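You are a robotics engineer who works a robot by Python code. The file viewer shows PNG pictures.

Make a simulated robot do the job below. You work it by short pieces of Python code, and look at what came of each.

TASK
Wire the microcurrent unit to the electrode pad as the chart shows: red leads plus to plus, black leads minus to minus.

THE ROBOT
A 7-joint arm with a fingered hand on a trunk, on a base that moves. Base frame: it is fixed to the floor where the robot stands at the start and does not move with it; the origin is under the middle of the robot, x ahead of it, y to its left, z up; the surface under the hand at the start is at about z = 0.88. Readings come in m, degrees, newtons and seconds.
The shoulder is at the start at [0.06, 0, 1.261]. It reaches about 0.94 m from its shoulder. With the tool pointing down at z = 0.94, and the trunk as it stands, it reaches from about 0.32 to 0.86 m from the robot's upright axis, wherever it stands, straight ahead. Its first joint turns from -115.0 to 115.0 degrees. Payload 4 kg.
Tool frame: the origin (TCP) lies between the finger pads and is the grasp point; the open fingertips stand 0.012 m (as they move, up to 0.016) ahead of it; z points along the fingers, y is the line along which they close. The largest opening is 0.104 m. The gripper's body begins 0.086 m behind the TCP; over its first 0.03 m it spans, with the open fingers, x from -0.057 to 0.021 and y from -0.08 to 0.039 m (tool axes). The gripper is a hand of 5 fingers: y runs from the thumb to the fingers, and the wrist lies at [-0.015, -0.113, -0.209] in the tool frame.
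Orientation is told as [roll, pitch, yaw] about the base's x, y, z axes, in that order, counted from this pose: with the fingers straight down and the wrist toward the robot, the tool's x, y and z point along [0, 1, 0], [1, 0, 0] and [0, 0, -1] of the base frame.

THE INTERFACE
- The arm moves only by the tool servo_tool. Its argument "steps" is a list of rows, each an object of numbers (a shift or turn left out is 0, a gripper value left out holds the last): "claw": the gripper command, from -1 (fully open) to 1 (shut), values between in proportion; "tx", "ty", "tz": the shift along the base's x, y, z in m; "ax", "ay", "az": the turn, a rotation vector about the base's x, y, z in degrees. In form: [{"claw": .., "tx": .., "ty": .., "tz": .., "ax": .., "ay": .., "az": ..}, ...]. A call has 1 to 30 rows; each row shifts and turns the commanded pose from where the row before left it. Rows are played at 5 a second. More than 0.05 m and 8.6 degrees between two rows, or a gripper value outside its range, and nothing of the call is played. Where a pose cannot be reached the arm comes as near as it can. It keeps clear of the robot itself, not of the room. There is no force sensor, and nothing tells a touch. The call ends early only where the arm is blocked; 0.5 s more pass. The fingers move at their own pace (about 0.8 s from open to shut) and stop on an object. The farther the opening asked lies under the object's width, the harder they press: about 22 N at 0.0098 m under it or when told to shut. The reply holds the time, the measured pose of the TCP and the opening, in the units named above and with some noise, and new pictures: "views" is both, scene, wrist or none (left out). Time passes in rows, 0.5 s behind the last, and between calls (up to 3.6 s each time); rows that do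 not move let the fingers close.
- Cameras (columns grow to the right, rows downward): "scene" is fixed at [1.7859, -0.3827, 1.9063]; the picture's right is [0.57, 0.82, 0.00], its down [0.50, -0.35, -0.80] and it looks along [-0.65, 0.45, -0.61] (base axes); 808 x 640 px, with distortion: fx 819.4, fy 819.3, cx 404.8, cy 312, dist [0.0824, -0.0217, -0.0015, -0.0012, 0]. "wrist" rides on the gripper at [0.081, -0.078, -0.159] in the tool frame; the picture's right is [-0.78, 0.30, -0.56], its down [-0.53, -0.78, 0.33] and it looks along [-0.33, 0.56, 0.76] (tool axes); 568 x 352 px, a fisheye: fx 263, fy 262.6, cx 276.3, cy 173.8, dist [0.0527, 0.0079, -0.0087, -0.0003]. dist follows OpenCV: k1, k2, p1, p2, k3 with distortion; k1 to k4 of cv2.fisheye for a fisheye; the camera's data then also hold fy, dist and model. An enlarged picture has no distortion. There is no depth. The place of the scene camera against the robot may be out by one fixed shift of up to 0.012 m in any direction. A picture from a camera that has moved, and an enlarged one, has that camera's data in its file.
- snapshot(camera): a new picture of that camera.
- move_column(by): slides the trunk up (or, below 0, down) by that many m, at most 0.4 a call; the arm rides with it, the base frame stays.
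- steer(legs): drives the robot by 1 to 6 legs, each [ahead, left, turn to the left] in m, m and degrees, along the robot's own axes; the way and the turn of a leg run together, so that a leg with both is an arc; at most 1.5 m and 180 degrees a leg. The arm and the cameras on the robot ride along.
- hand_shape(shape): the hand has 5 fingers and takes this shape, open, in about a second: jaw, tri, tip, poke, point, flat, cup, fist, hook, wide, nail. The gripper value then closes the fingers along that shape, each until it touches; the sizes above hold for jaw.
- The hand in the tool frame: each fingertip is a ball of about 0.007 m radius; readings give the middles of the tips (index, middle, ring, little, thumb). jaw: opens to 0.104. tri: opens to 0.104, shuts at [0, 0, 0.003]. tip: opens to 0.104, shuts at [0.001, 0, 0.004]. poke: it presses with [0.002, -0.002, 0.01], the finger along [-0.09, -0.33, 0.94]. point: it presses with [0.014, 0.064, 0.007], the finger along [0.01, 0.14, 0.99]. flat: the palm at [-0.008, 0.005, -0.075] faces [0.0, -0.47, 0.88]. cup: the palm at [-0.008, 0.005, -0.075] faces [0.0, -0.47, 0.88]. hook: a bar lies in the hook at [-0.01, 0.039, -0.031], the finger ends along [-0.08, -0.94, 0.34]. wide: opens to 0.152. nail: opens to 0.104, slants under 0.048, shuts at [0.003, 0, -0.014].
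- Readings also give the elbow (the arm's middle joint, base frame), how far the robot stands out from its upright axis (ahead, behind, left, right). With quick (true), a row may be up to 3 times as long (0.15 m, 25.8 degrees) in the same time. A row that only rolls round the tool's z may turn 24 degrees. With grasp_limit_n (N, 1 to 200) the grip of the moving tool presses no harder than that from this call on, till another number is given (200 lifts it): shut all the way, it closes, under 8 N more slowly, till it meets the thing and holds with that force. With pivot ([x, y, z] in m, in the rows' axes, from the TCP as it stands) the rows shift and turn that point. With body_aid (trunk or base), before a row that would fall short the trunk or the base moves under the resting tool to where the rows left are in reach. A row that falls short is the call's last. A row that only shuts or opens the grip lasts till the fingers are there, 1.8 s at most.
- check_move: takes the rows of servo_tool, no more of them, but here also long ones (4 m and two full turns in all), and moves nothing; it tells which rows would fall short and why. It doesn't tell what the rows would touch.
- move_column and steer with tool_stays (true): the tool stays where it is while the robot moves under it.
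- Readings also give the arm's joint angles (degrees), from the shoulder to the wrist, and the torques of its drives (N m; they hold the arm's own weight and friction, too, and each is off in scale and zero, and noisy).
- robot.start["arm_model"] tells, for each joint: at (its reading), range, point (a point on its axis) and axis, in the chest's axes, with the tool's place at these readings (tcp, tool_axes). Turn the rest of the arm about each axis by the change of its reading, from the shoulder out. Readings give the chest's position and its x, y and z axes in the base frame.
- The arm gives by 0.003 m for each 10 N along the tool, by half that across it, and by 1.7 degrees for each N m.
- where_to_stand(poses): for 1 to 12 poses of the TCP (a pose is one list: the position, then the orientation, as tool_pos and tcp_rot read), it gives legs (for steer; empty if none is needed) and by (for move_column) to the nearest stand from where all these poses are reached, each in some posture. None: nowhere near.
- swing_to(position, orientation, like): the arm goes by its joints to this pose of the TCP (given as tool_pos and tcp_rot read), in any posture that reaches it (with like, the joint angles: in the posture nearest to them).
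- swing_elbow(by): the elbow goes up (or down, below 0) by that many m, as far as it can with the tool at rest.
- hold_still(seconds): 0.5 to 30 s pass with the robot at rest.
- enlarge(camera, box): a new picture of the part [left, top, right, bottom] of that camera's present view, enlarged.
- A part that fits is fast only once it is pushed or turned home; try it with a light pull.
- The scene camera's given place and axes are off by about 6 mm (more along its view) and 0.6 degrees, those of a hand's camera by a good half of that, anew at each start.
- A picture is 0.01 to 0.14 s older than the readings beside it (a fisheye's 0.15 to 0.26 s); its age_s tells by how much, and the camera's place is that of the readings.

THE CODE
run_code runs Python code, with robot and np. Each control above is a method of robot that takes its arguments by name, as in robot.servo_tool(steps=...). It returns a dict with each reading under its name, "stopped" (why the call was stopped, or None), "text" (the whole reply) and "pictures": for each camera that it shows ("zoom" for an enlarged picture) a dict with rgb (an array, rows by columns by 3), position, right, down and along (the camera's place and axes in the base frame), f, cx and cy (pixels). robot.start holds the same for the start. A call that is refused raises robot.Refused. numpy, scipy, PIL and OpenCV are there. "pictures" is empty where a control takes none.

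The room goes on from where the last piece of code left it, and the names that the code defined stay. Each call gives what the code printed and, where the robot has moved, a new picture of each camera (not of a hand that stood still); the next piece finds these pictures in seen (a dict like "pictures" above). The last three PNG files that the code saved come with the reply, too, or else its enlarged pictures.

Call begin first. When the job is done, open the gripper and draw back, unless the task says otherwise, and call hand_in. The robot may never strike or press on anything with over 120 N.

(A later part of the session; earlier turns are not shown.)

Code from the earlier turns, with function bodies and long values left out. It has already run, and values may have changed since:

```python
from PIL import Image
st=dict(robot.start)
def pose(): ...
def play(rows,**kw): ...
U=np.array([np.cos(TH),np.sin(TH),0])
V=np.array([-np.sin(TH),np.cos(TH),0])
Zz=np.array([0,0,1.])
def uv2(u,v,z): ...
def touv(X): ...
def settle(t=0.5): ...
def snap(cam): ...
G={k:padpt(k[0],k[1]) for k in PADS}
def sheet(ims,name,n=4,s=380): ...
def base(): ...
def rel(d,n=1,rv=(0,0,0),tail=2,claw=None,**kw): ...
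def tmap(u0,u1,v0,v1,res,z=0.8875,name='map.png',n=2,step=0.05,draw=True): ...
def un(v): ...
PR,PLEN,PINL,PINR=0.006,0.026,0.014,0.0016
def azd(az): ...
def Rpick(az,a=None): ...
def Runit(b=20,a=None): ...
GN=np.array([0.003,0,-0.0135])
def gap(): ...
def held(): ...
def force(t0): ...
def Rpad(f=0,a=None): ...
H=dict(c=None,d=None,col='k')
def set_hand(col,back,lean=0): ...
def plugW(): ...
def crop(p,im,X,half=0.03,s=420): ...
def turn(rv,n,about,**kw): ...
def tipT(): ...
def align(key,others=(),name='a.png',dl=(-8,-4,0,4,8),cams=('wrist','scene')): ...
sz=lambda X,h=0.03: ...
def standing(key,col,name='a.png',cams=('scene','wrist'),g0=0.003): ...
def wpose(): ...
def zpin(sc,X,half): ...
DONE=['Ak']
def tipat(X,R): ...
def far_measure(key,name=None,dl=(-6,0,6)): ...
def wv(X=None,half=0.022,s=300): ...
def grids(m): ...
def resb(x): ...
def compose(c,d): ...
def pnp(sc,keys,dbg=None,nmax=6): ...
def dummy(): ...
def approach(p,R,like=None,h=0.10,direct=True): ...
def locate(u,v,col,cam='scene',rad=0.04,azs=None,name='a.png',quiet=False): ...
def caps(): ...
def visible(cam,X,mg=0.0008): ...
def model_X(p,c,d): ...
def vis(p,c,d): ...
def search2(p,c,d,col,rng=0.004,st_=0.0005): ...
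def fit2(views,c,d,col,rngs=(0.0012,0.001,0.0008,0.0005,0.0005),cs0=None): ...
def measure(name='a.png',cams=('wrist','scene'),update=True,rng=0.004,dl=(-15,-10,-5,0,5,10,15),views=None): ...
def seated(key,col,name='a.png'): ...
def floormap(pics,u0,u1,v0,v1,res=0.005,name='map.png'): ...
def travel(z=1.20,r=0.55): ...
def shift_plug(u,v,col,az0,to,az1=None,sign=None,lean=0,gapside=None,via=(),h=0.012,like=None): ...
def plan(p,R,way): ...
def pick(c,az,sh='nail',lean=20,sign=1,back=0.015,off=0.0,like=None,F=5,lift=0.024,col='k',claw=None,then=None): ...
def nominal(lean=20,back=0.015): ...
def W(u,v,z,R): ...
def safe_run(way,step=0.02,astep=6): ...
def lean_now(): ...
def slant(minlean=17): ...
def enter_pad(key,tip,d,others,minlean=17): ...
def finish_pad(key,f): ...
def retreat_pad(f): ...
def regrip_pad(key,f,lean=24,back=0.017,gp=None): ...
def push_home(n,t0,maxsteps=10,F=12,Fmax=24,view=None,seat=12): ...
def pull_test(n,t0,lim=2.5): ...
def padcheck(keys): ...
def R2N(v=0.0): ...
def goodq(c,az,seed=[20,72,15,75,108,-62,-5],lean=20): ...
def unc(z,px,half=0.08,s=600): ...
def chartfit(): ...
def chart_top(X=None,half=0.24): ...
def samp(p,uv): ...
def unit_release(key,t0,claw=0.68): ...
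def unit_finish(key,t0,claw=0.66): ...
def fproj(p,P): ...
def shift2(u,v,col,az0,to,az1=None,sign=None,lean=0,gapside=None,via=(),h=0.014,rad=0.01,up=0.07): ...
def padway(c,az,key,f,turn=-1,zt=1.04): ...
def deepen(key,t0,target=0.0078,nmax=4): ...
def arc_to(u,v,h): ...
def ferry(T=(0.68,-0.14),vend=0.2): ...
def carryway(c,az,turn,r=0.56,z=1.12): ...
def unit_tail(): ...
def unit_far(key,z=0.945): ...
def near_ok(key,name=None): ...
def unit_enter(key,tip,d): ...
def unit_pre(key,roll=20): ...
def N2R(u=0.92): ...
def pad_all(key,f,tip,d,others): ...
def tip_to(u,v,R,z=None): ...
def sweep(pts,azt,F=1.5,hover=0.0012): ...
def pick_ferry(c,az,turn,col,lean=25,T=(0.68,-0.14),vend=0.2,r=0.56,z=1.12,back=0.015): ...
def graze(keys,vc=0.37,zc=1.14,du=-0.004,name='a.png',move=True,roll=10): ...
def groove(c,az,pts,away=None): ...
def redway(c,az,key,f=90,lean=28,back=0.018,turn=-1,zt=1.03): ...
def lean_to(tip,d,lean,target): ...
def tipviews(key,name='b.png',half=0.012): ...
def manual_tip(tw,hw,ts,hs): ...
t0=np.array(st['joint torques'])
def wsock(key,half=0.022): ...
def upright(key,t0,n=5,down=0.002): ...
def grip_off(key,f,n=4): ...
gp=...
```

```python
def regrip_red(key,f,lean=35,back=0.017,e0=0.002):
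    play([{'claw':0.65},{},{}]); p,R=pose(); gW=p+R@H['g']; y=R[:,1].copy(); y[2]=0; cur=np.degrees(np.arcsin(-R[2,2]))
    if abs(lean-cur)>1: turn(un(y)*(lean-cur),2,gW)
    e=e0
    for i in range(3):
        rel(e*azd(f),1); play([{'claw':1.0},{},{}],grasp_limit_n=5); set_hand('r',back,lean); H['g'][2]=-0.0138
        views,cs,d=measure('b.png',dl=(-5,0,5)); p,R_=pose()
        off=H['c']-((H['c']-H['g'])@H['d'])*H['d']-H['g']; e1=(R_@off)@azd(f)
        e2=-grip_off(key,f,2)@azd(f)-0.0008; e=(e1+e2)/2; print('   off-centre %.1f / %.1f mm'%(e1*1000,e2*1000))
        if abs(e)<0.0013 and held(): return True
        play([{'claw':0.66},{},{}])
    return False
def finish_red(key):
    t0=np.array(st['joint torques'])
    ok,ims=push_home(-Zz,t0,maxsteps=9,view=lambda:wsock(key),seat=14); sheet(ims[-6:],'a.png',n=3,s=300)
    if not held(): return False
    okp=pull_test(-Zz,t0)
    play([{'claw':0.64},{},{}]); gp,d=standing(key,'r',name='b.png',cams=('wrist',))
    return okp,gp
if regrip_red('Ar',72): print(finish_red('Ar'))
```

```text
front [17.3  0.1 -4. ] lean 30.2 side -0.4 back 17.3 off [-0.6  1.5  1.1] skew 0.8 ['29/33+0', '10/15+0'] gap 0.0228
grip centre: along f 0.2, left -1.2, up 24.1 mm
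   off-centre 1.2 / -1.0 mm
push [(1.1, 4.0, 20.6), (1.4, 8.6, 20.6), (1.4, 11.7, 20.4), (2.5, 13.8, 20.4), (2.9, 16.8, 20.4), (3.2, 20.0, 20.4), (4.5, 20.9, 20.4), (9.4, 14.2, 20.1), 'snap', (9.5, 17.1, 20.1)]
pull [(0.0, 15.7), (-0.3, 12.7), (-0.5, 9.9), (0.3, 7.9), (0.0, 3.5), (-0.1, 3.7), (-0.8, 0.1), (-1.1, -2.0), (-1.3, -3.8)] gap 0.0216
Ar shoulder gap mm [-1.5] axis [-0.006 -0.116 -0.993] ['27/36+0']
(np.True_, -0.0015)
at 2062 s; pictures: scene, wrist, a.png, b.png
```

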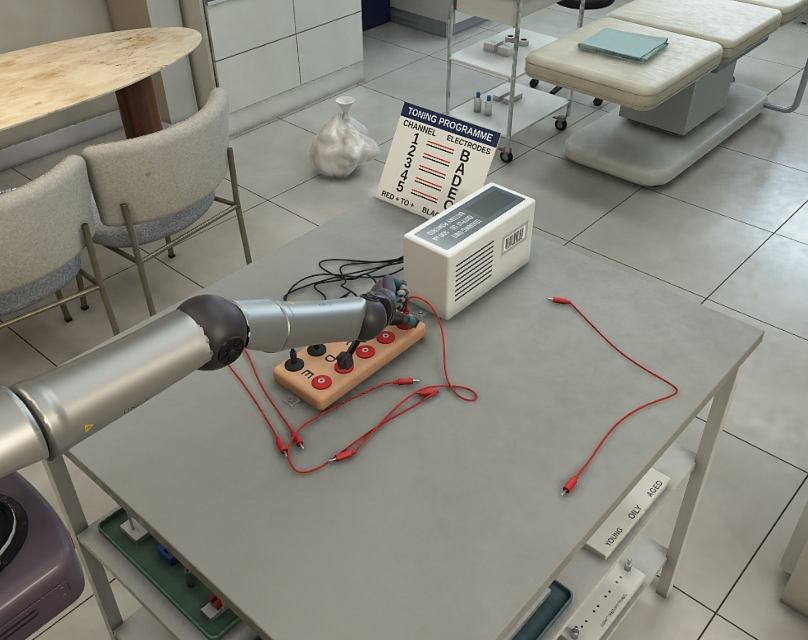

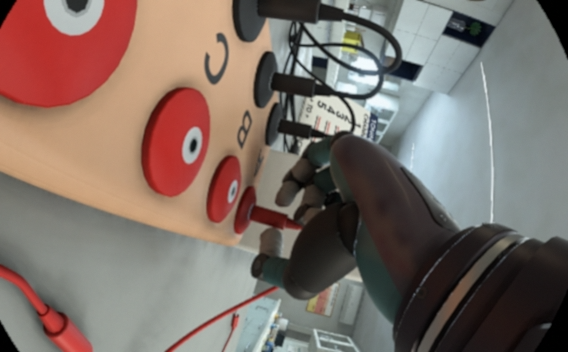

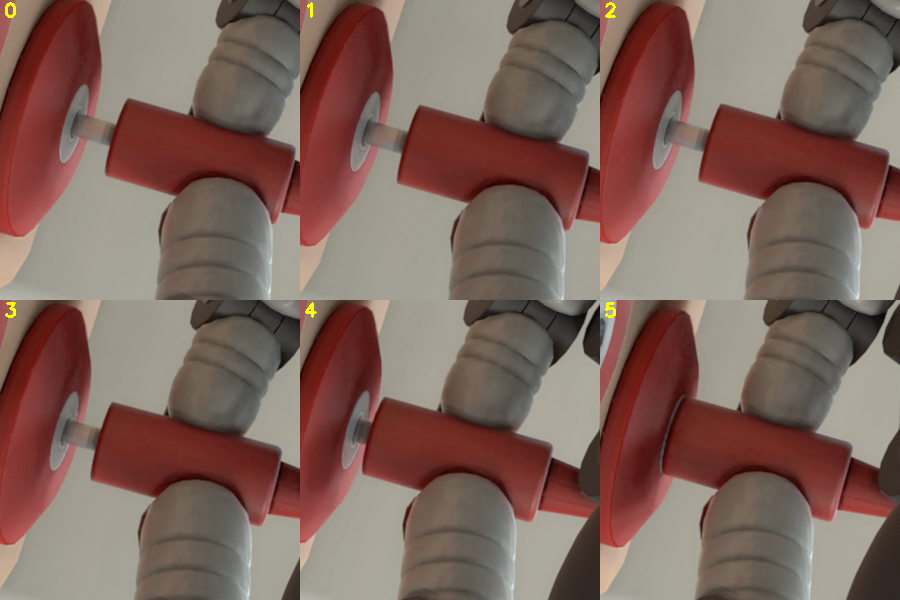

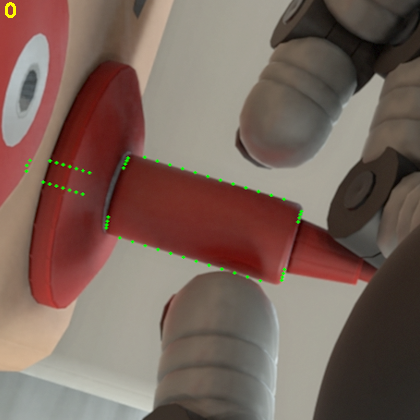

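```python
retreat_pad(92); DONE.append('Ar'); rel(0.08*Zz,3)
travel(r=0.42); padcheck(['Ar','Ak'])
tmap(0.80,1.14,-0.30,0.2,0.0005,n=2,step=0.02)
```

```text
t 2072.6 uvz [ 0.9182 -0.3409  1.2015] rot [-0.2, 0.2, 104.4] open 0.019 q [3.8, -7.9, 0.1, 130.0, 6.6, 21.2, -9.5]
Ar shoulder gap mm [-0.3] axis [-0.02  -0.014 -1.   ] ['22/40+0']
Ak shoulder gap mm [0.3] axis [-0.025  0.029 -0.999] ['38/40+0']
at 2073 s; pictures: scene, wrist, c.png, map.png
```

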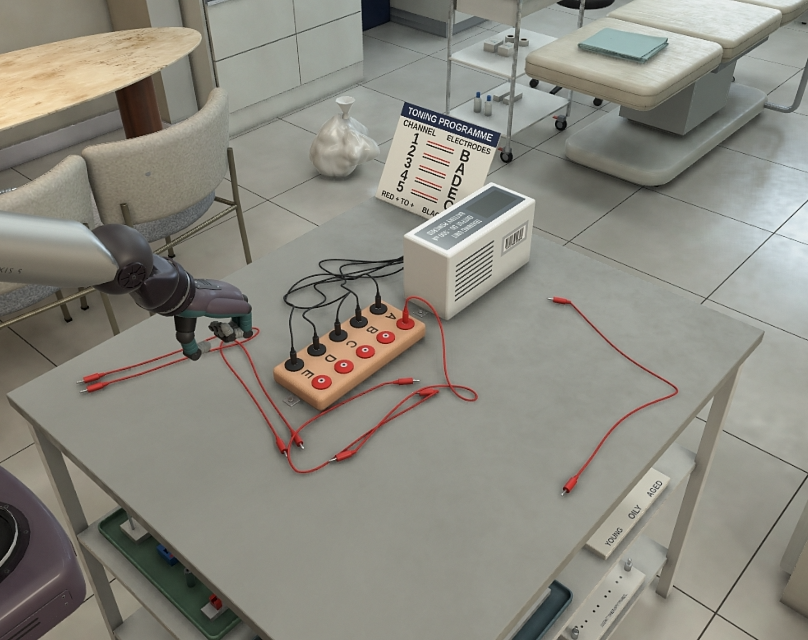

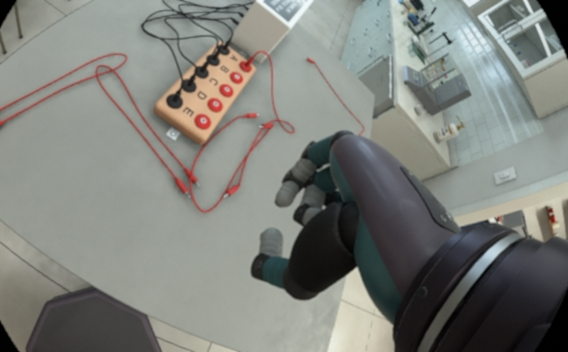

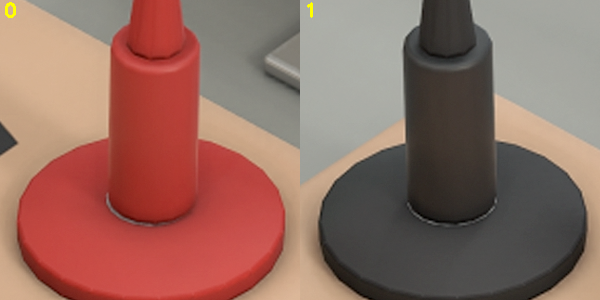

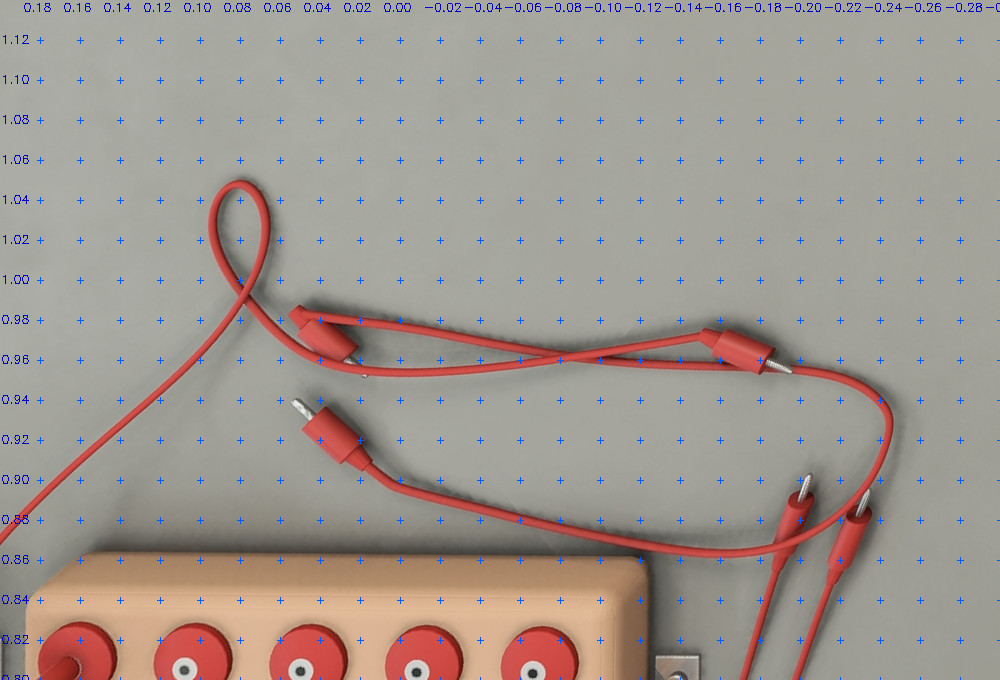

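```python
c1,az1,s1=locate(0.964,-0.171,'r',rad=0.006,azs=np.arange(-135,-95,5),name='b.png')
groove(c1,az1,[(0.985,-0.178),(1.025,-0.195)])
rel(0.12*Zz-0.12*U,4)
c1,az1,s1=locate(1.015,-0.19,'r',rad=0.03,azs=np.arange(-170,-50,6),name='a.png')
```

```text
scene plug mid [ 0.9639 -0.1711] az -112.7 score 1.24 err 0.07
t 2077.5 uvz [ 0.9619 -0.1694  0.9868] rot [0.1, -0.1, 170.6] open 0.019 q [16.1, 54.1, -2.1, 82.9, 52.2, 52.2, -120.5]
t 2083.9 uvz [ 0.9635 -0.171   0.9216] rot [0.3, 0.0, 170.9] open 0.0 q [17.0, 62.8, -0.6, 79.7, 54.4, 48.4, -125.7]
touch [(0.904, np.float64(-1.0)), (0.9039, np.float64(-0.0)), (0.9022, np.float64(0.6)), (0.9006, np.float64(2.8))]
scene plug mid [ 0.9884 -0.1765] az -109.4 score 0.83 err 0.07
at 2094 s; pictures: scene, wrist, b.png, a.png
```

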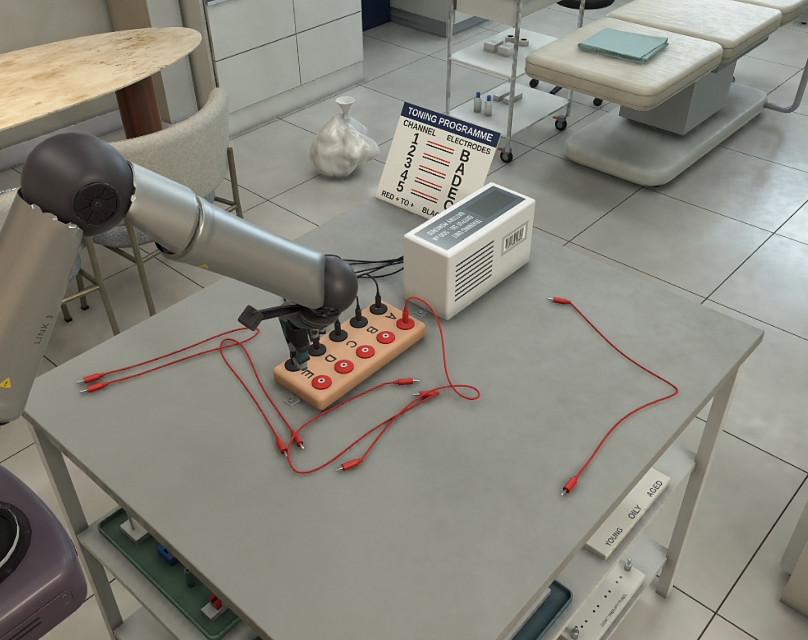

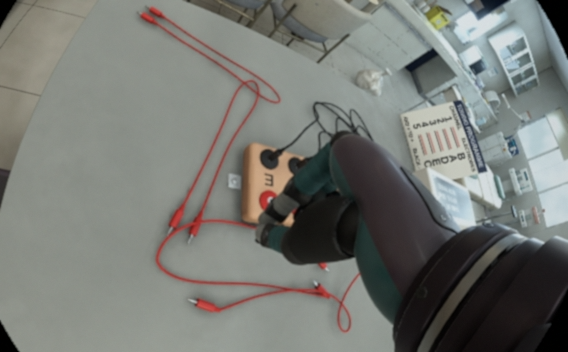

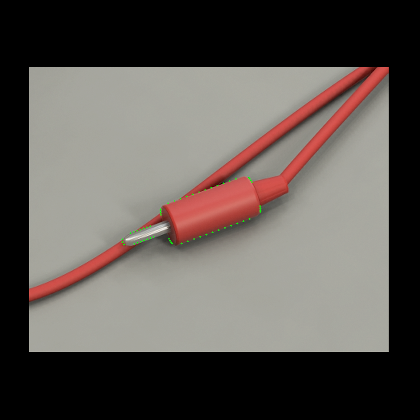

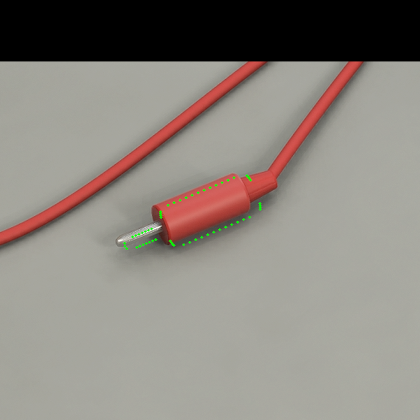

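```python
ok=shift2(0.985,-0.176,'r',-110,(1.05,-0.22),az1=-100,h=0.012,rad=0.008)
if ok:
    rel(0.08*Zz-0.12*U,4)
    c1,az1,s1=locate(1.05,-0.22,'r',rad=0.025,azs=np.arange(-170,-40,6),name='a.png')
    for tn in (-1,1):
        way=carryway(c1,az1,tn,0.62,1.12); Rk=Rpick(az1,25); print(tn); plan(c1-0.015*azd(az1)-Rk@GN,Rk,way+unit_tail())
```

```text
scene plug mid [ 0.9859 -0.1779] az -109.8 score 1.30 err 0.07
plan 24 [   7.   70.  -20.   76. -108.  -60.   44.] [  12.   69.  -25.   76. -114.  -70.   34.] 45 0.0 1.37
plan 23 [  41.   74.   34.   76.    6.   39. -103.] [  48.   72.   33.   76.    4.   51. -115.] 57 0.0 1.35
t 2104.7 uvz [ 0.986  -0.1784  1.1803] rot [-0.1, 0.0, 173.4] open 0.0 q [-1.7, 40.6, -34.9, 77.4, -120.3, -81.8, 66.0]
t 2106.7 uvz [ 0.986  -0.1763  0.9898] rot [0.1, -0.1, 174.0] open 0.0 q [1.9, 58.7, -28.6, 80.8, -109.9, -68.8, 49.2]
t 2108.9 uvz [ 0.9939 -0.1532  0.9362] rot [0.1, -0.1, 173.5] open 0.0193 q [4.2, 67.8, -26.9, 72.4, -107.4, -67.2, 49.2]
scene plug mid [ 0.9859 -0.1778] az -109.9 score 1.30 err 0.09
wrist plug mid [ 0.9866 -0.18  ] az -109.9 score 1.30 err 0.03
t 2110.6 uvz [ 0.9855 -0.1815  0.905 ] rot [-0.2, 0.2, 173.5] open 0.0193 q [4.3, 67.8, -24.5, 78.9, -105.4, -62.7, 42.7]
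touch [(0.8959, np.float64(0.2)), (0.8944, np.float64(-0.3)), (0.8925, np.float64(0.1)), (0.8921, np.float64(4.7))]
gap 0.0211 0.0221 open 0.0025
t 2119.6 uvz [ 1.0505 -0.2206  0.9033] rot [0.2, 0.1, -176.6] open 0.0033 q [10.7, 69.7, -27.4, 76.4, -112.3, -71.8, 33.2]
scene plug mid [ 1.052  -0.2185] az -99.1 score 1.30 err 0.10
-1
plan 24 [  34.   87.   23.   44.    7.   83. -100.] [-16.  71.  23.  71. 109. -66. -11.] 35 0.0 1.31
plan 19 [  13.   88.  -31.   44. -120.  -94.   62.] [-56.  81. -49.  71.  16.  46. 125.] 22 0.0 1.3
1
plan -2 [  13.   88.  -31.   44. -120.  -94.   62.] [ -64.   95.  -73.   71. -129.  -55.  -73.] 0 0.002 1.22
plan -13 [ 48. 104.  78.  44. 129. -91. 100.] [-16.  71.  23.  71. 109. -65. -11.] 0 0.009 1.19
at 2125 s; pictures: scene, wrist, w.png, a.png
```

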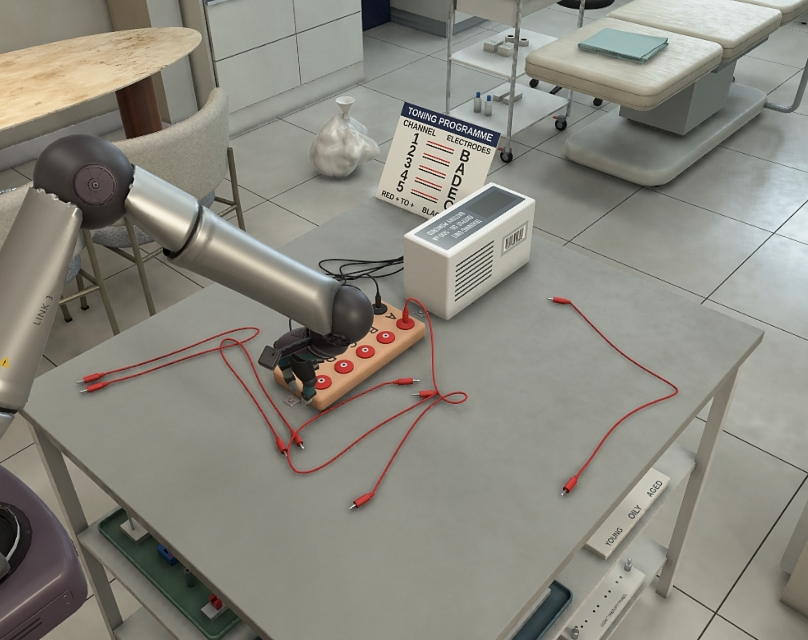

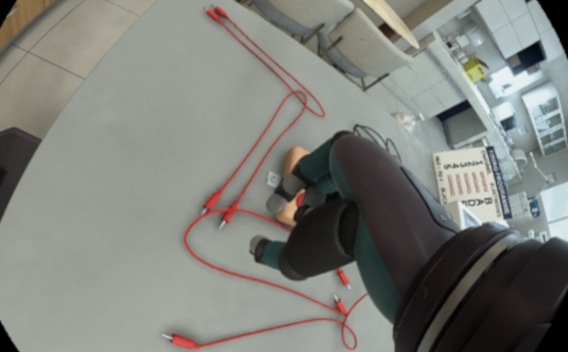

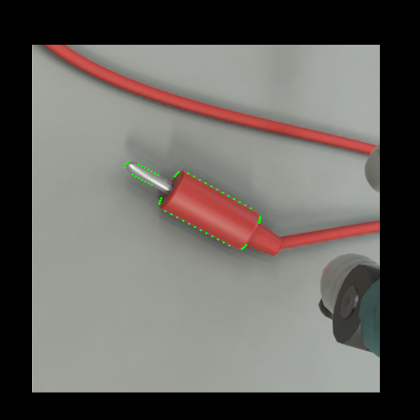

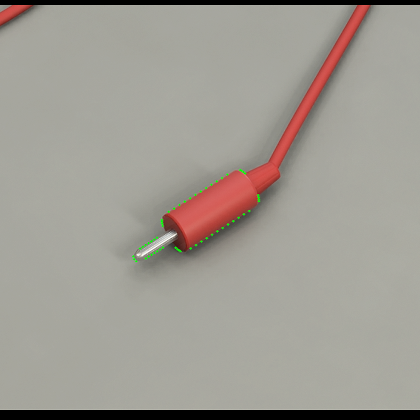

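```python
def ferry(T=(0.68,-0.14),vend=0.2,rend=0.56):
    pts=[(0.78,-0.80),(0.52,-0.805),(0.26,-0.80),(0.09,-0.65),(0.05,-0.42),(0.07,-0.12)]
    pts=[p for p in pts if p[0]<base()[0]-0.08]
    for p in pts+[None]:
        if p==(0.07,-0.12):
            bu,bv,h=base(); r_=np.linalg.norm(touv(pose()[0])[:2]-[bu,bv])
            if r_-rend>0.02: rel(-(r_-rend)*azd(h),int((r_-rend)/0.02)+1)
        if p is None: r=arc_to(0.09,vend,0)
        else: r=arc_to(p[0],p[1],np.degrees(np.arctan2(T[1]-p[1],T[0]-p[0])))
        print(np.round(base(),2),touv(pose()[0]).round(2),round(gap(),4),r.get('stopped'))
        if r.get('stopped') or not held(): return False
    return True
ok=pick_ferry(c1,az1,-1,'r',T=(0.74,-0.03),r=0.70,z=1.17,vend=0.24)
```

```text
plan 24 [  34.   87.   23.   44.    7.   83. -100.] [-58.  82. -52.  71.  21.  47. 123.] 35 0.0 1.29
plan 19 [  13.   88.  -31.   44. -120.  -94.   62.] [-55.  79. -46.  71.  11.  46. 128.] 22 0.0 1.3
t 2132.4 uvz [ 1.0513 -0.2191  1.1794] rot [25.1, -0.2, -175.8] open 0.0207 q [36.9, 56.4, 27.6, 51.2, 12.3, 102.8, -87.3]
t 2134.3 uvz [ 1.0522 -0.2182  0.9739] rot [24.9, 0.2, -175.6] open 0.0207 q [35.7, 74.4, 24.3, 52.7, 7.6, 85.7, -96.7]
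t 2138.9 uvz [ 1.0581 -0.1961  0.9173] rot [24.9, 0.2, -175.6] open 0.0216 q [32.6, 85.0, 23.6, 39.1, 6.7, 88.4, -97.7]
scene plug mid [ 1.052  -0.2186] az -99.1 score 1.30 err 0.08
wrist plug mid [ 1.0518 -0.2203] az -99.2 score 1.28 err 0.06
t 2140.4 uvz [ 1.0508 -0.2206  0.8889] rot [25.3, -0.2, -175.6] open 0.0216 q [34.5, 84.6, 23.3, 46.6, 6.3, 82.7, -99.7]
touch [(0.8762, np.float64(-0.3)), (0.8756, np.float64(0.1)), (0.8746, np.float64(0.5)), (0.8743, np.float64(1.4)), (0.8743, np.float64(3.8)), (0.8746, np.float64(11.0))]
gap 0.0225 0.0224 open 0.0068
t 2159.9 uvz [ 0.9136 -0.0612  1.1575] rot [19.8, -0.3, 14.7] open 0.0068 q [-47.1, 75.5, -86.8, 69.9, 45.1, 62.4, 80.4]
(array([-58.,  82., -53.,  72.,  23.,  46., 121.]), 42, np.float64(0.0), np.float64(1.29))
[ 0.78 -0.8  92.6 ] [ 0.74 -0.1   1.16] 0.0224 None
[ 0.52 -0.81 73.6 ] [ 0.72 -0.13  1.16] 0.0224 None
[ 0.26 -0.79 58.5 ] [ 0.62 -0.19  1.16] 0.0224 None
[ 0.09 -0.66 43.9 ] [ 0.6  -0.17  1.16] 0.0224 None
[ 0.06 -0.42 28.8 ] [ 0.67 -0.08  1.16] 0.0224 None
[ 0.07 -0.12  7.9 ] [ 0.63 -0.04  1.16] 0.0224 None
[0.09 0.24 0.1 ] [0.65 0.24 1.16] 0.0224 None
at 2178 s; pictures: scene, wrist, w.png
```

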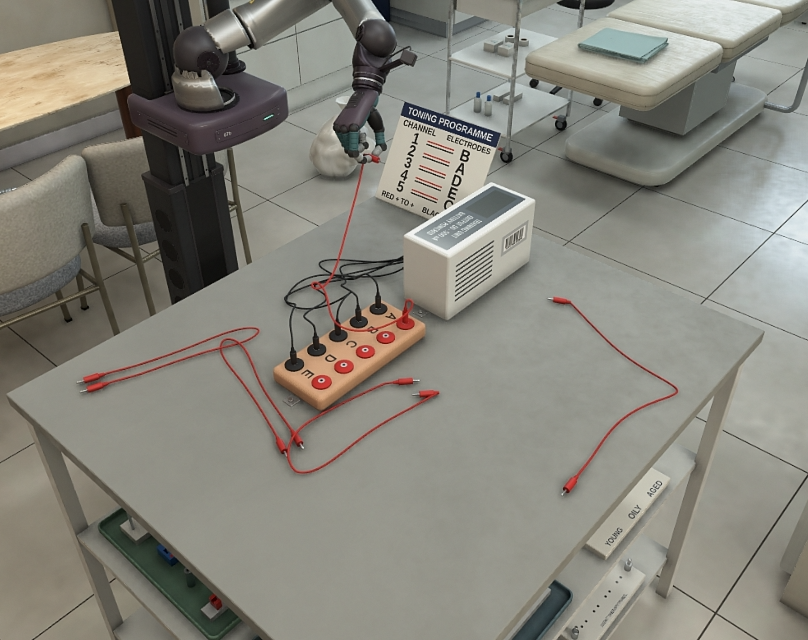

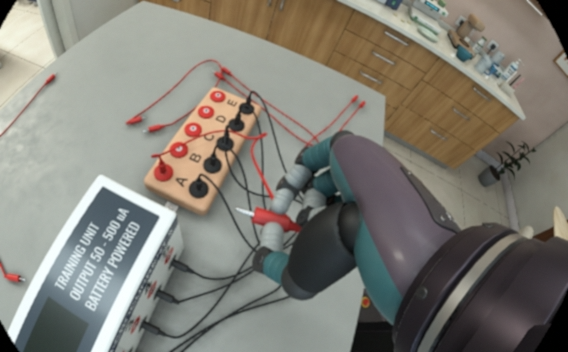

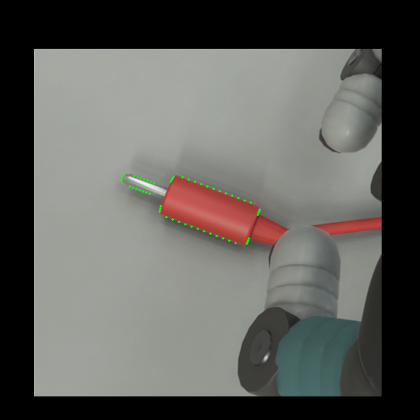

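```python
Rk=Rpick(10,20)
ok=safe_run([W(0.66,0.25,1.30,Rk)],step=0.015); ims=[snap('scene')['rgb'][100:420,240:560]]
ok=ok and safe_run([W(0.66,0.42,1.27,Rk)],step=0.012); ims.append(snap('scene')['rgb'][100:420,240:560])
sheet(ims,'a.png',n=2,s=500)
```

```text
t 2181.1 uvz [0.6617 0.2461 1.2858] rot [20.0, -0.2, -66.8] open 0.0068 q [-69.4, 57.0, -100.2, 93.9, 36.1, 59.6, 62.2]
t 2185.3 uvz [0.6628 0.4172 1.2559] rot [20.0, 0.2, -66.6] open 0.0068 q [-78.0, 67.2, -98.2, 81.4, 37.5, 73.3, 81.4]
at 2185 s; pictures: scene, wrist, a.png
```

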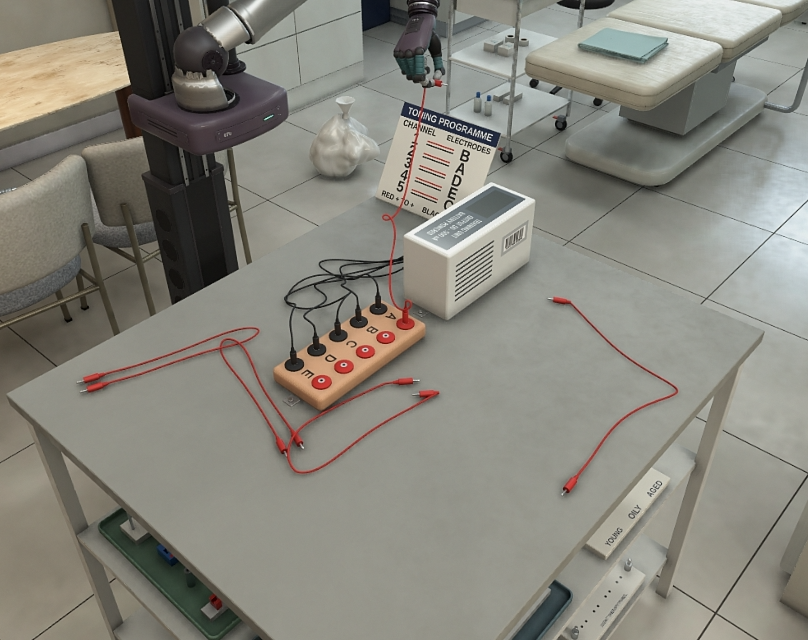

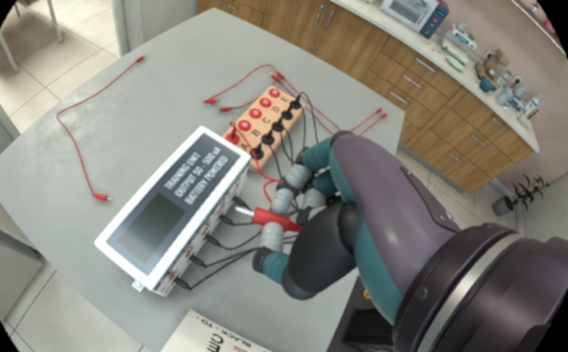

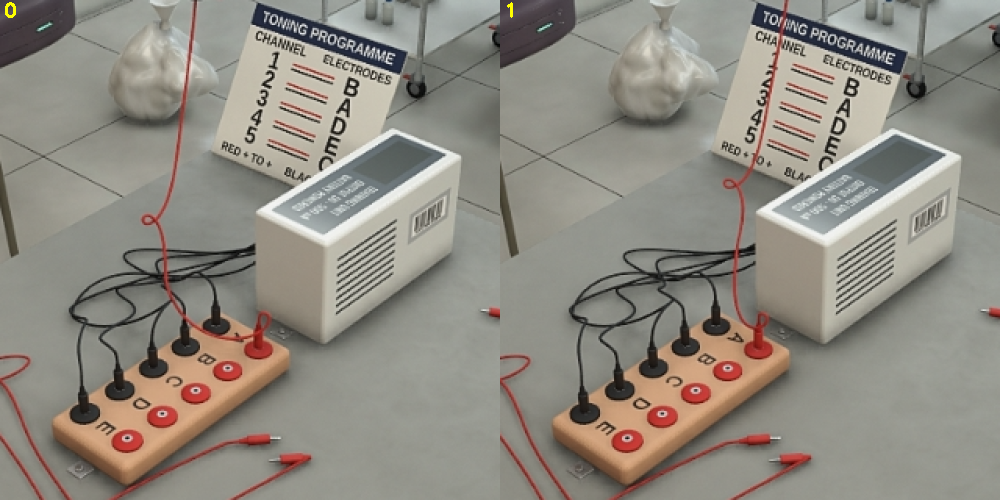

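```python
def unit_far(key,z=0.99,via=()):
    Ru=Runit(20,20)
    ok=safe_run([(tipat(uv2(*q),Ru),Ru) for q in via]+[(tipat(uv2(0.615,0.32,z),Ru),Ru)])
    if not ok: return False
    tip,d=far_measure(key,'c.png',dl=(-20,-15,-10,-5,0,5,10)); print(touv(tip),touv(d)); return True
ok=unit_far('2r',via=[(0.61,0.40,1.15),(0.59,0.36,1.04)]); print(lean_now(),touv(np.array(st['elbow'])))
```

```text
t 2192.4 uvz [0.5878 0.3208 0.9806] rot [19.8, 20.0, -76.3] open 0.0067 q [-71.8, 72.5, -69.0, 115.4, 75.8, 40.4, 65.0]
front [17.3 -4.5 -6.2] lean 20.1 side -4.0 back 16.0 off [-0.7 -1.   1.8] skew 0.8 ['31/32+7', '27/29+7'] gap 0.0224
   pnp 2r 3r 1r 4r 5r rot [0.01 0.02 0.09] shift [-1.3  0.1 -0.7] res 0.04
   dist 189.2 skew 0.1 front [17.3 -4.6 -6.3]
[0.6147 0.3223 0.9929] [0.9973 0.0713 0.0194]
20.08349232377568 [0.2559 0.5544 1.357 ]
at 2192 s; pictures: scene, wrist, c.png
```

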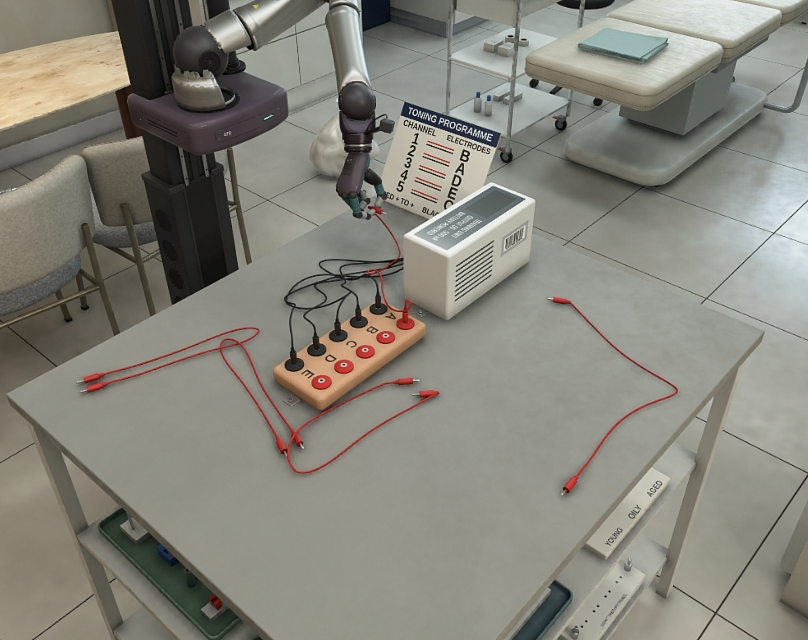

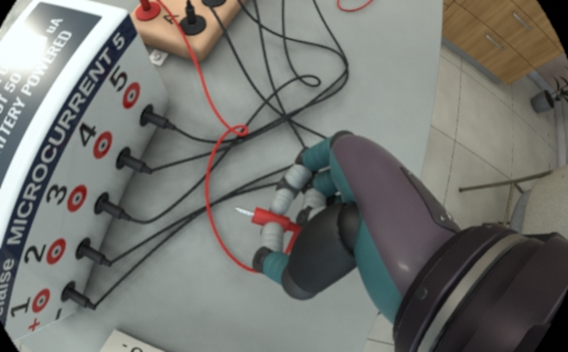

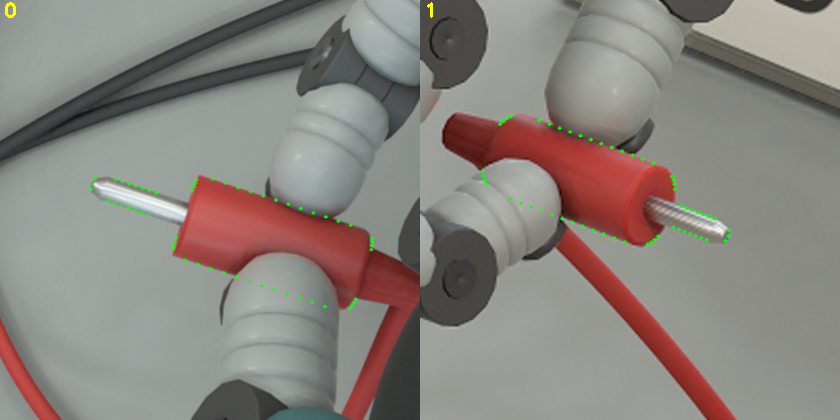

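```python
tip,d=unit_pre('2r',roll=15)
t0=unit_enter('2r',tip,d)
c,d=plugW(); print('depth',(c+PINL*d-G['2r'])@U, touv(np.array(st['elbow'])))
```

```text
t 2197.5 uvz [0.6736 0.4231 0.9542] rot [21.0, 15.3, -80.7] open 0.0067 q [-71.4, 87.7, -74.2, 86.5, 63.2, 55.1, 99.9]
   pnp 2r 3r 1r 5r rot [0.11 0.01 0.04] shift [-0.6  0.3  0.4] res 0.03
   tip-socket uvz mm [-46.2   0.3  -0.6] axis [ 0.999 -0.012  0.035] ['28/32+1'] gap 0.0224
   pnp 2r 3r 1r 5r rot [ 0.12  0.03 -0.01] shift [-1.2  1.7 -0.9] res 0.04
   tip-socket uvz mm [-37.6  -1.1  -0.3] axis [ 1.    -0.013  0.027] ['29/32+0'] gap 0.0224
   pnp 2r 3r 1r 5r rot [0.13 0.02 0.  ] shift [-2.5  0.2 -0.3] res 0.04
   tip-socket uvz mm [-33.8   0.4   0.4] axis [ 1.    -0.011  0.027] ['28/32+0'] gap 0.0224
   pnp 2r 3r 1r 5r rot [0.09 0.02 0.03] shift [-2.   0.2 -0.5] res 0.04
   tip-socket uvz mm [-29.8   0.3  -1.5] axis [ 1.    -0.009  0.026] ['29/32+0'] gap 0.0224
   pnp 2r 3r 1r 5r rot [0.11 0.01 0.03] shift [-1.7  0.8  0.8] res 0.07
   tip-socket uvz mm [-23.7   0.4   2.1] axis [ 1.    -0.015  0.028] ['24/32+0'] gap 0.0224
   pnp 2r 3r 1r rot [0.05 0.01 0.04] shift [-1.5  1.4 -0.4] res 0.09
   tip-socket uvz mm [-19.4  -0.5  -0.8] axis [ 0.999 -0.017  0.028] ['25/32+0'] gap 0.0224
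[(-1.5, [0.3, -0.1, -0.5], 22.4), (0.0, [0.0, 0.3, -0.5], 22.4), (1.5, [-0.1, 0.2, -0.2], 22.4), (3.0, [-0.7, 0.3, -0.0], 21.5), (4.5, [-1.9, 0.2, -0.0], 21.5), (6.0, [-4.1, 0.6, 1.1], 21.5)]
depth 0.007850922915135238 [0.3066 0.5529 1.2569]
at 2207 s; pictures: scene, wrist, b.png, a.png
```

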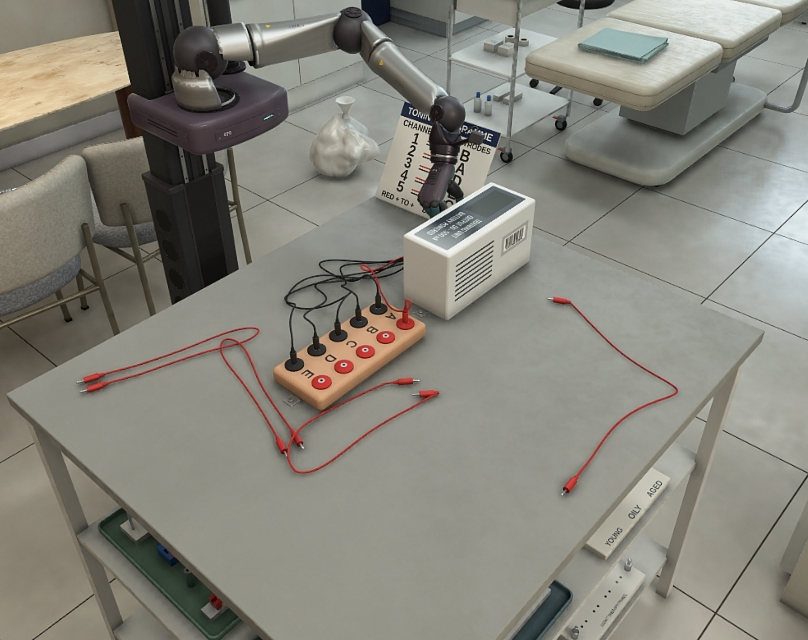

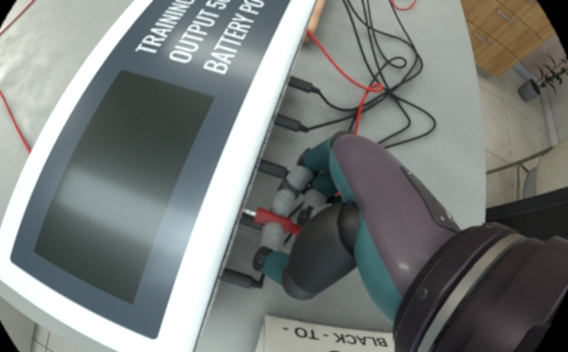

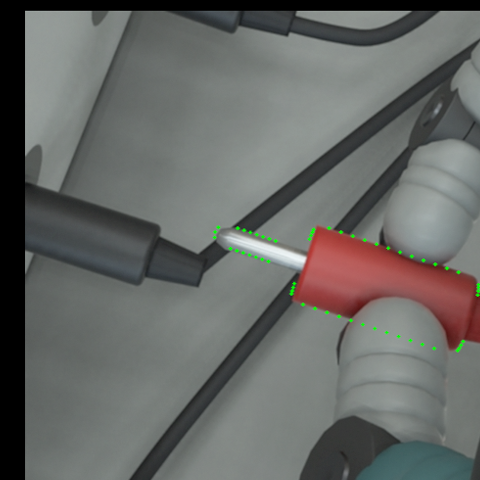

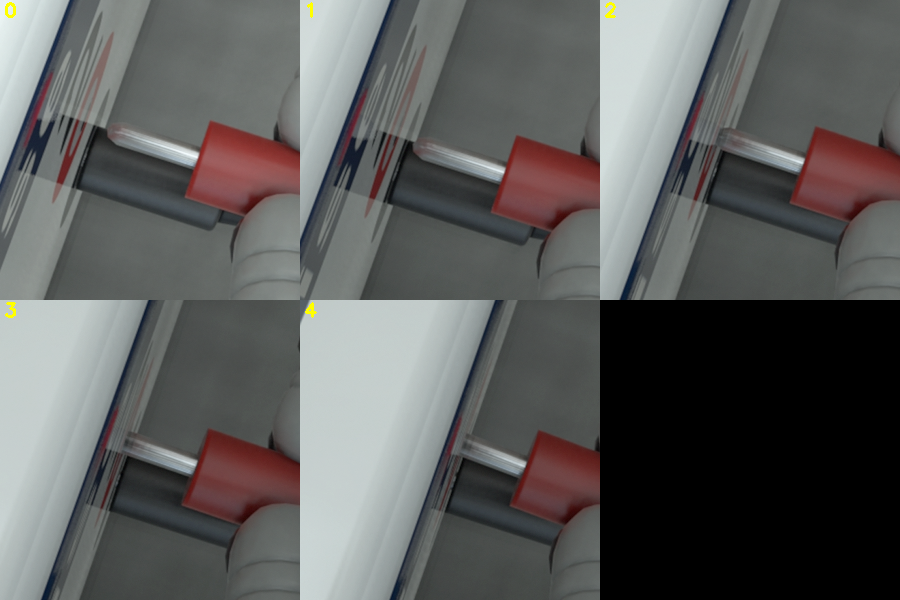

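```python
def unit_finish(key,t0,claw=0.66):
    ok,ims=push_home(U,t0,maxsteps=9,view=lambda:wv(),seat=15); sheet(ims[-6:],'b.png',n=3,s=300); f=touv(force(t0)); print(f.round(1))
    if not held() or -f[0]<12: print('not finished'); return False
    okp,g=unit_release(key,t0,claw)
    if okp and g<1.1 and key not in DONE: DONE.append(key)
    return okp,g
print(unit_finish('2r',t0),DONE)
```

```text
push [(2.3, 2.1, 20.7), (3.6, 5.4, 20.7), (4.7, 8.2, 20.7), (5.2, 8.7, 20.7), (6.6, 11.1, 20.7), (10.6, 9.3, 20.7), 'snap', (11.8, 10.9, 20.7), (12.2, 13.2, 20.7), (12.3, 15.7, 20.7)]
[-15.7   0.8   2.2]
pull [(-0.2, 7.4), (-0.3, 6.5), (-1.4, 3.6), (-1.6, 2.3), (-1.5, -1.8), (-2.4, -5.3)] gap 0.0199
   pnp 3r 1r 4r 5r rot [0.02 0.01 0.08] shift [-1.2  0.3  0.1] res 0.03
2r shoulder gap -0.2 mm miss 0.1 ['28/40+1']
(np.True_, -0.15590726979492947) ['Ak', '2k', 'Bk', '1k', 'Ck', '5k', 'Dk', '3k', 'Ek', '4k', 'Ar', '2r']
at 2222 s; pictures: scene, wrist, b.png, a.png
```

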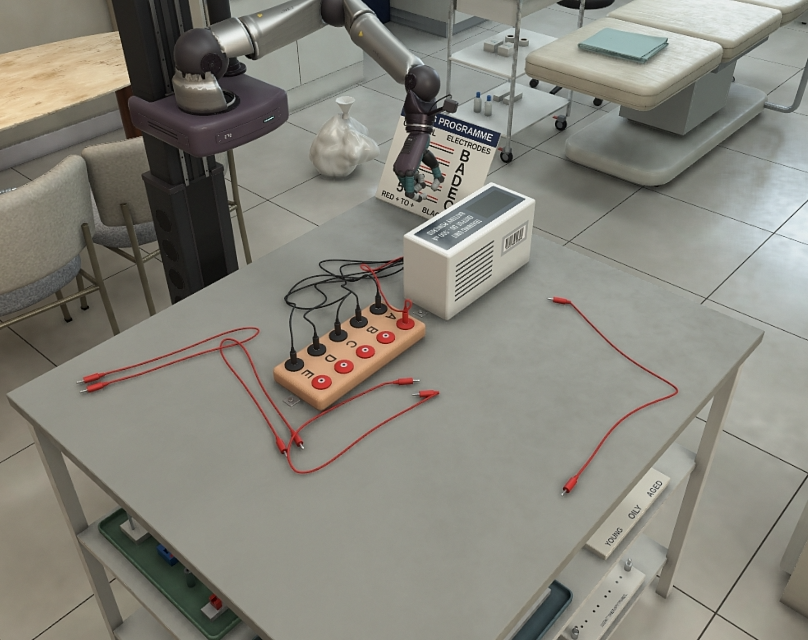

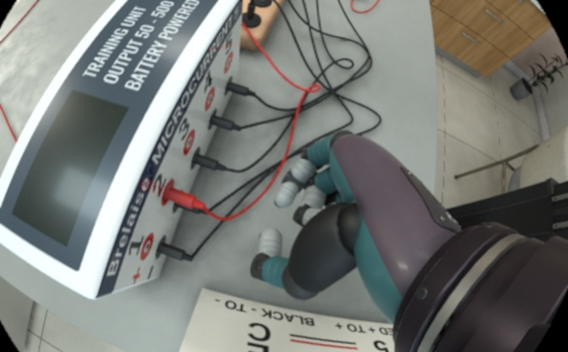

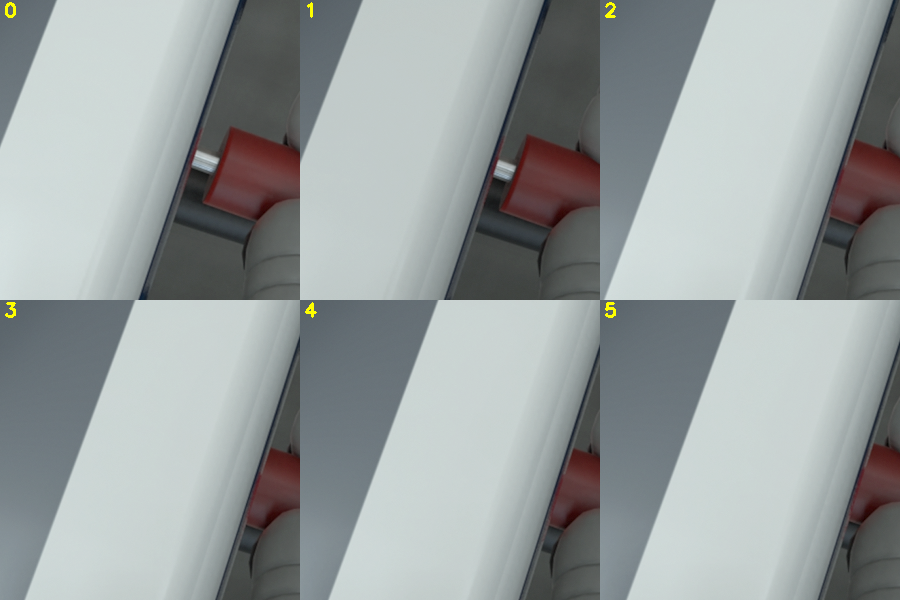

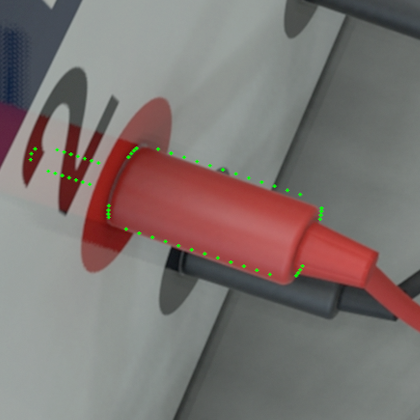

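```python
rel(0.10*Zz-0.03*U-0.05*V,4)
N2R(0.95)
sweep([(0.932,-0.075),(1.0,-0.09),(1.11,-0.14)],180,hover=0.0003)
rel(0.12*Zz-0.14*V-0.1*U,5)
tmap(0.80,1.2,-0.32,0.16,0.0006,n=2,step=0.04)
```

```text
t 2228.4 uvz [0.5909 0.2364 1.1997] rot [0.0, 0.2, 13.4] open 0.0177 q [-0.7, 4.6, -4.0, 117.0, 6.0, 21.7, -7.9]
base [ 0.055 -0.803 89.8  ] out [0.559, 0.276, 0.276, 0.276]
base [ 0.961 -0.793 89.9  ] out [0.559, 0.276, 0.276, 0.276]
base [ 0.949 -0.766 89.9  ] out [0.56, 0.276, 0.276, 0.276]
t 2247.4 uvz [ 0.9332 -0.0747  0.9929] rot [0.0, -0.1, 103.2] open 0.0177 q [-1.0, 52.2, -1.2, 84.7, 5.2, 5.9, -4.3]
t 2253.5 uvz [ 0.9303 -0.0781  0.9088] rot [-0.1, -0.1, 103.7] open 0.0 q [-0.1, 62.7, 0.3, 81.8, 4.6, -1.8, -5.0]
touch [(0.8941, np.float64(0.1)), (0.8948, np.float64(-0.0)), (0.8923, np.float64(-0.9)), (0.892, np.float64(2.7))]
t 2263.7 uvz [ 1.1094 -0.141   0.8948] rot [0.0, -0.1, 103.8] open 0.0 q [35.4, 64.7, 19.9, 87.7, -14.7, -3.7, -17.5]
at 2267 s; pictures: scene, wrist, map.png
```

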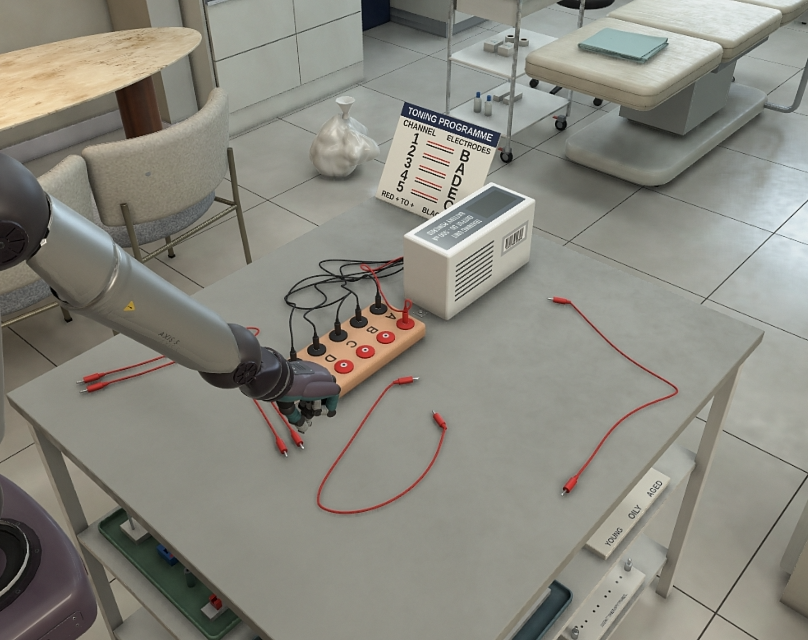

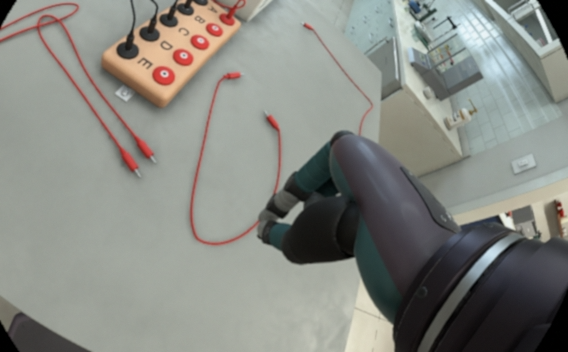

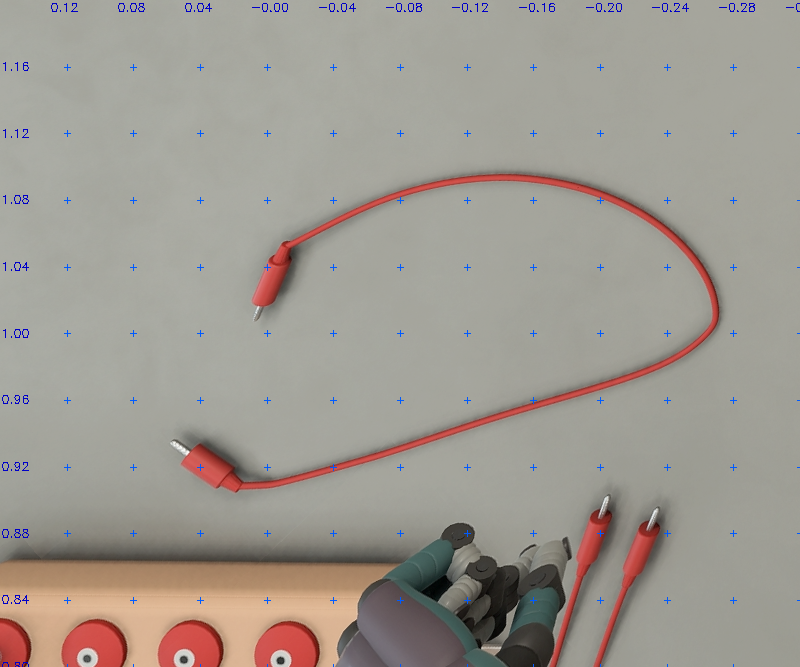

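```python
def red_over(key,c1,az1,turn,f=72,others=None,way=None):
    others=others or [k for k in ('Br','Cr','Dr','Er') if k!=key and k not in DONE][:2]
    way=way or redway(c1,az1,key,f=f,turn=turn)
    nominal(14,0.018); Rp=Rpad(f,33); way[-2]=(way[-2][0],Rp); way[-1]=(tipat(G[key]+0.028*Zz,Rp),Rp)
    if not pick(c1,az1,lean=28,back=0.018,col='r',then=way): return False
    g=H['g'].copy()
    if not safe_run(way): return False
    nominal(14,0.018); H['g'][1]=g[1]; H['c'][1]=g[1]; H['c'][2]+=0.003
    tip,d=align(key,others,dl=(-10,-5,0,5,10))
    if np.linalg.norm(tip-G[key]-0.028*Zz)>0.016: print('odd'); return False
    rel(G[key]+0.011*Zz-tip,3); tip,d=align(key,others,name='a.png',dl=(-6,-3,0,3,6))
    if np.linalg.norm(tip-G[key]-0.011*Zz)>0.007: print('odd'); return False
    rel(G[key]+0.0045*Zz-tip,2); tipviews(key); return True
c1,az1,s1=locate(1.032,-0.002,'r',rad=0.012,azs=np.arange(130,190,6),name=None)
ok=s1>0.9 and red_over('Br',c1,az1,-1)
```

```text
scene plug mid [1.0355 0.0052] az 157.0 score 1.26 err 0.05
plan -55 [ 20.  80.  11.  58.  77.  11. -63.] [  9.  81.  33.  52. 125.   9. 125.] 0 0.056 1.23
plan -57 [  38.   91.   51.   58.   98.  -13. -121.] [  9.  81.  33.  52. 125.   9. 125.] 0 0.056 1.23
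no plan
at 2271 s; pictures: 3653_zoom.png
```

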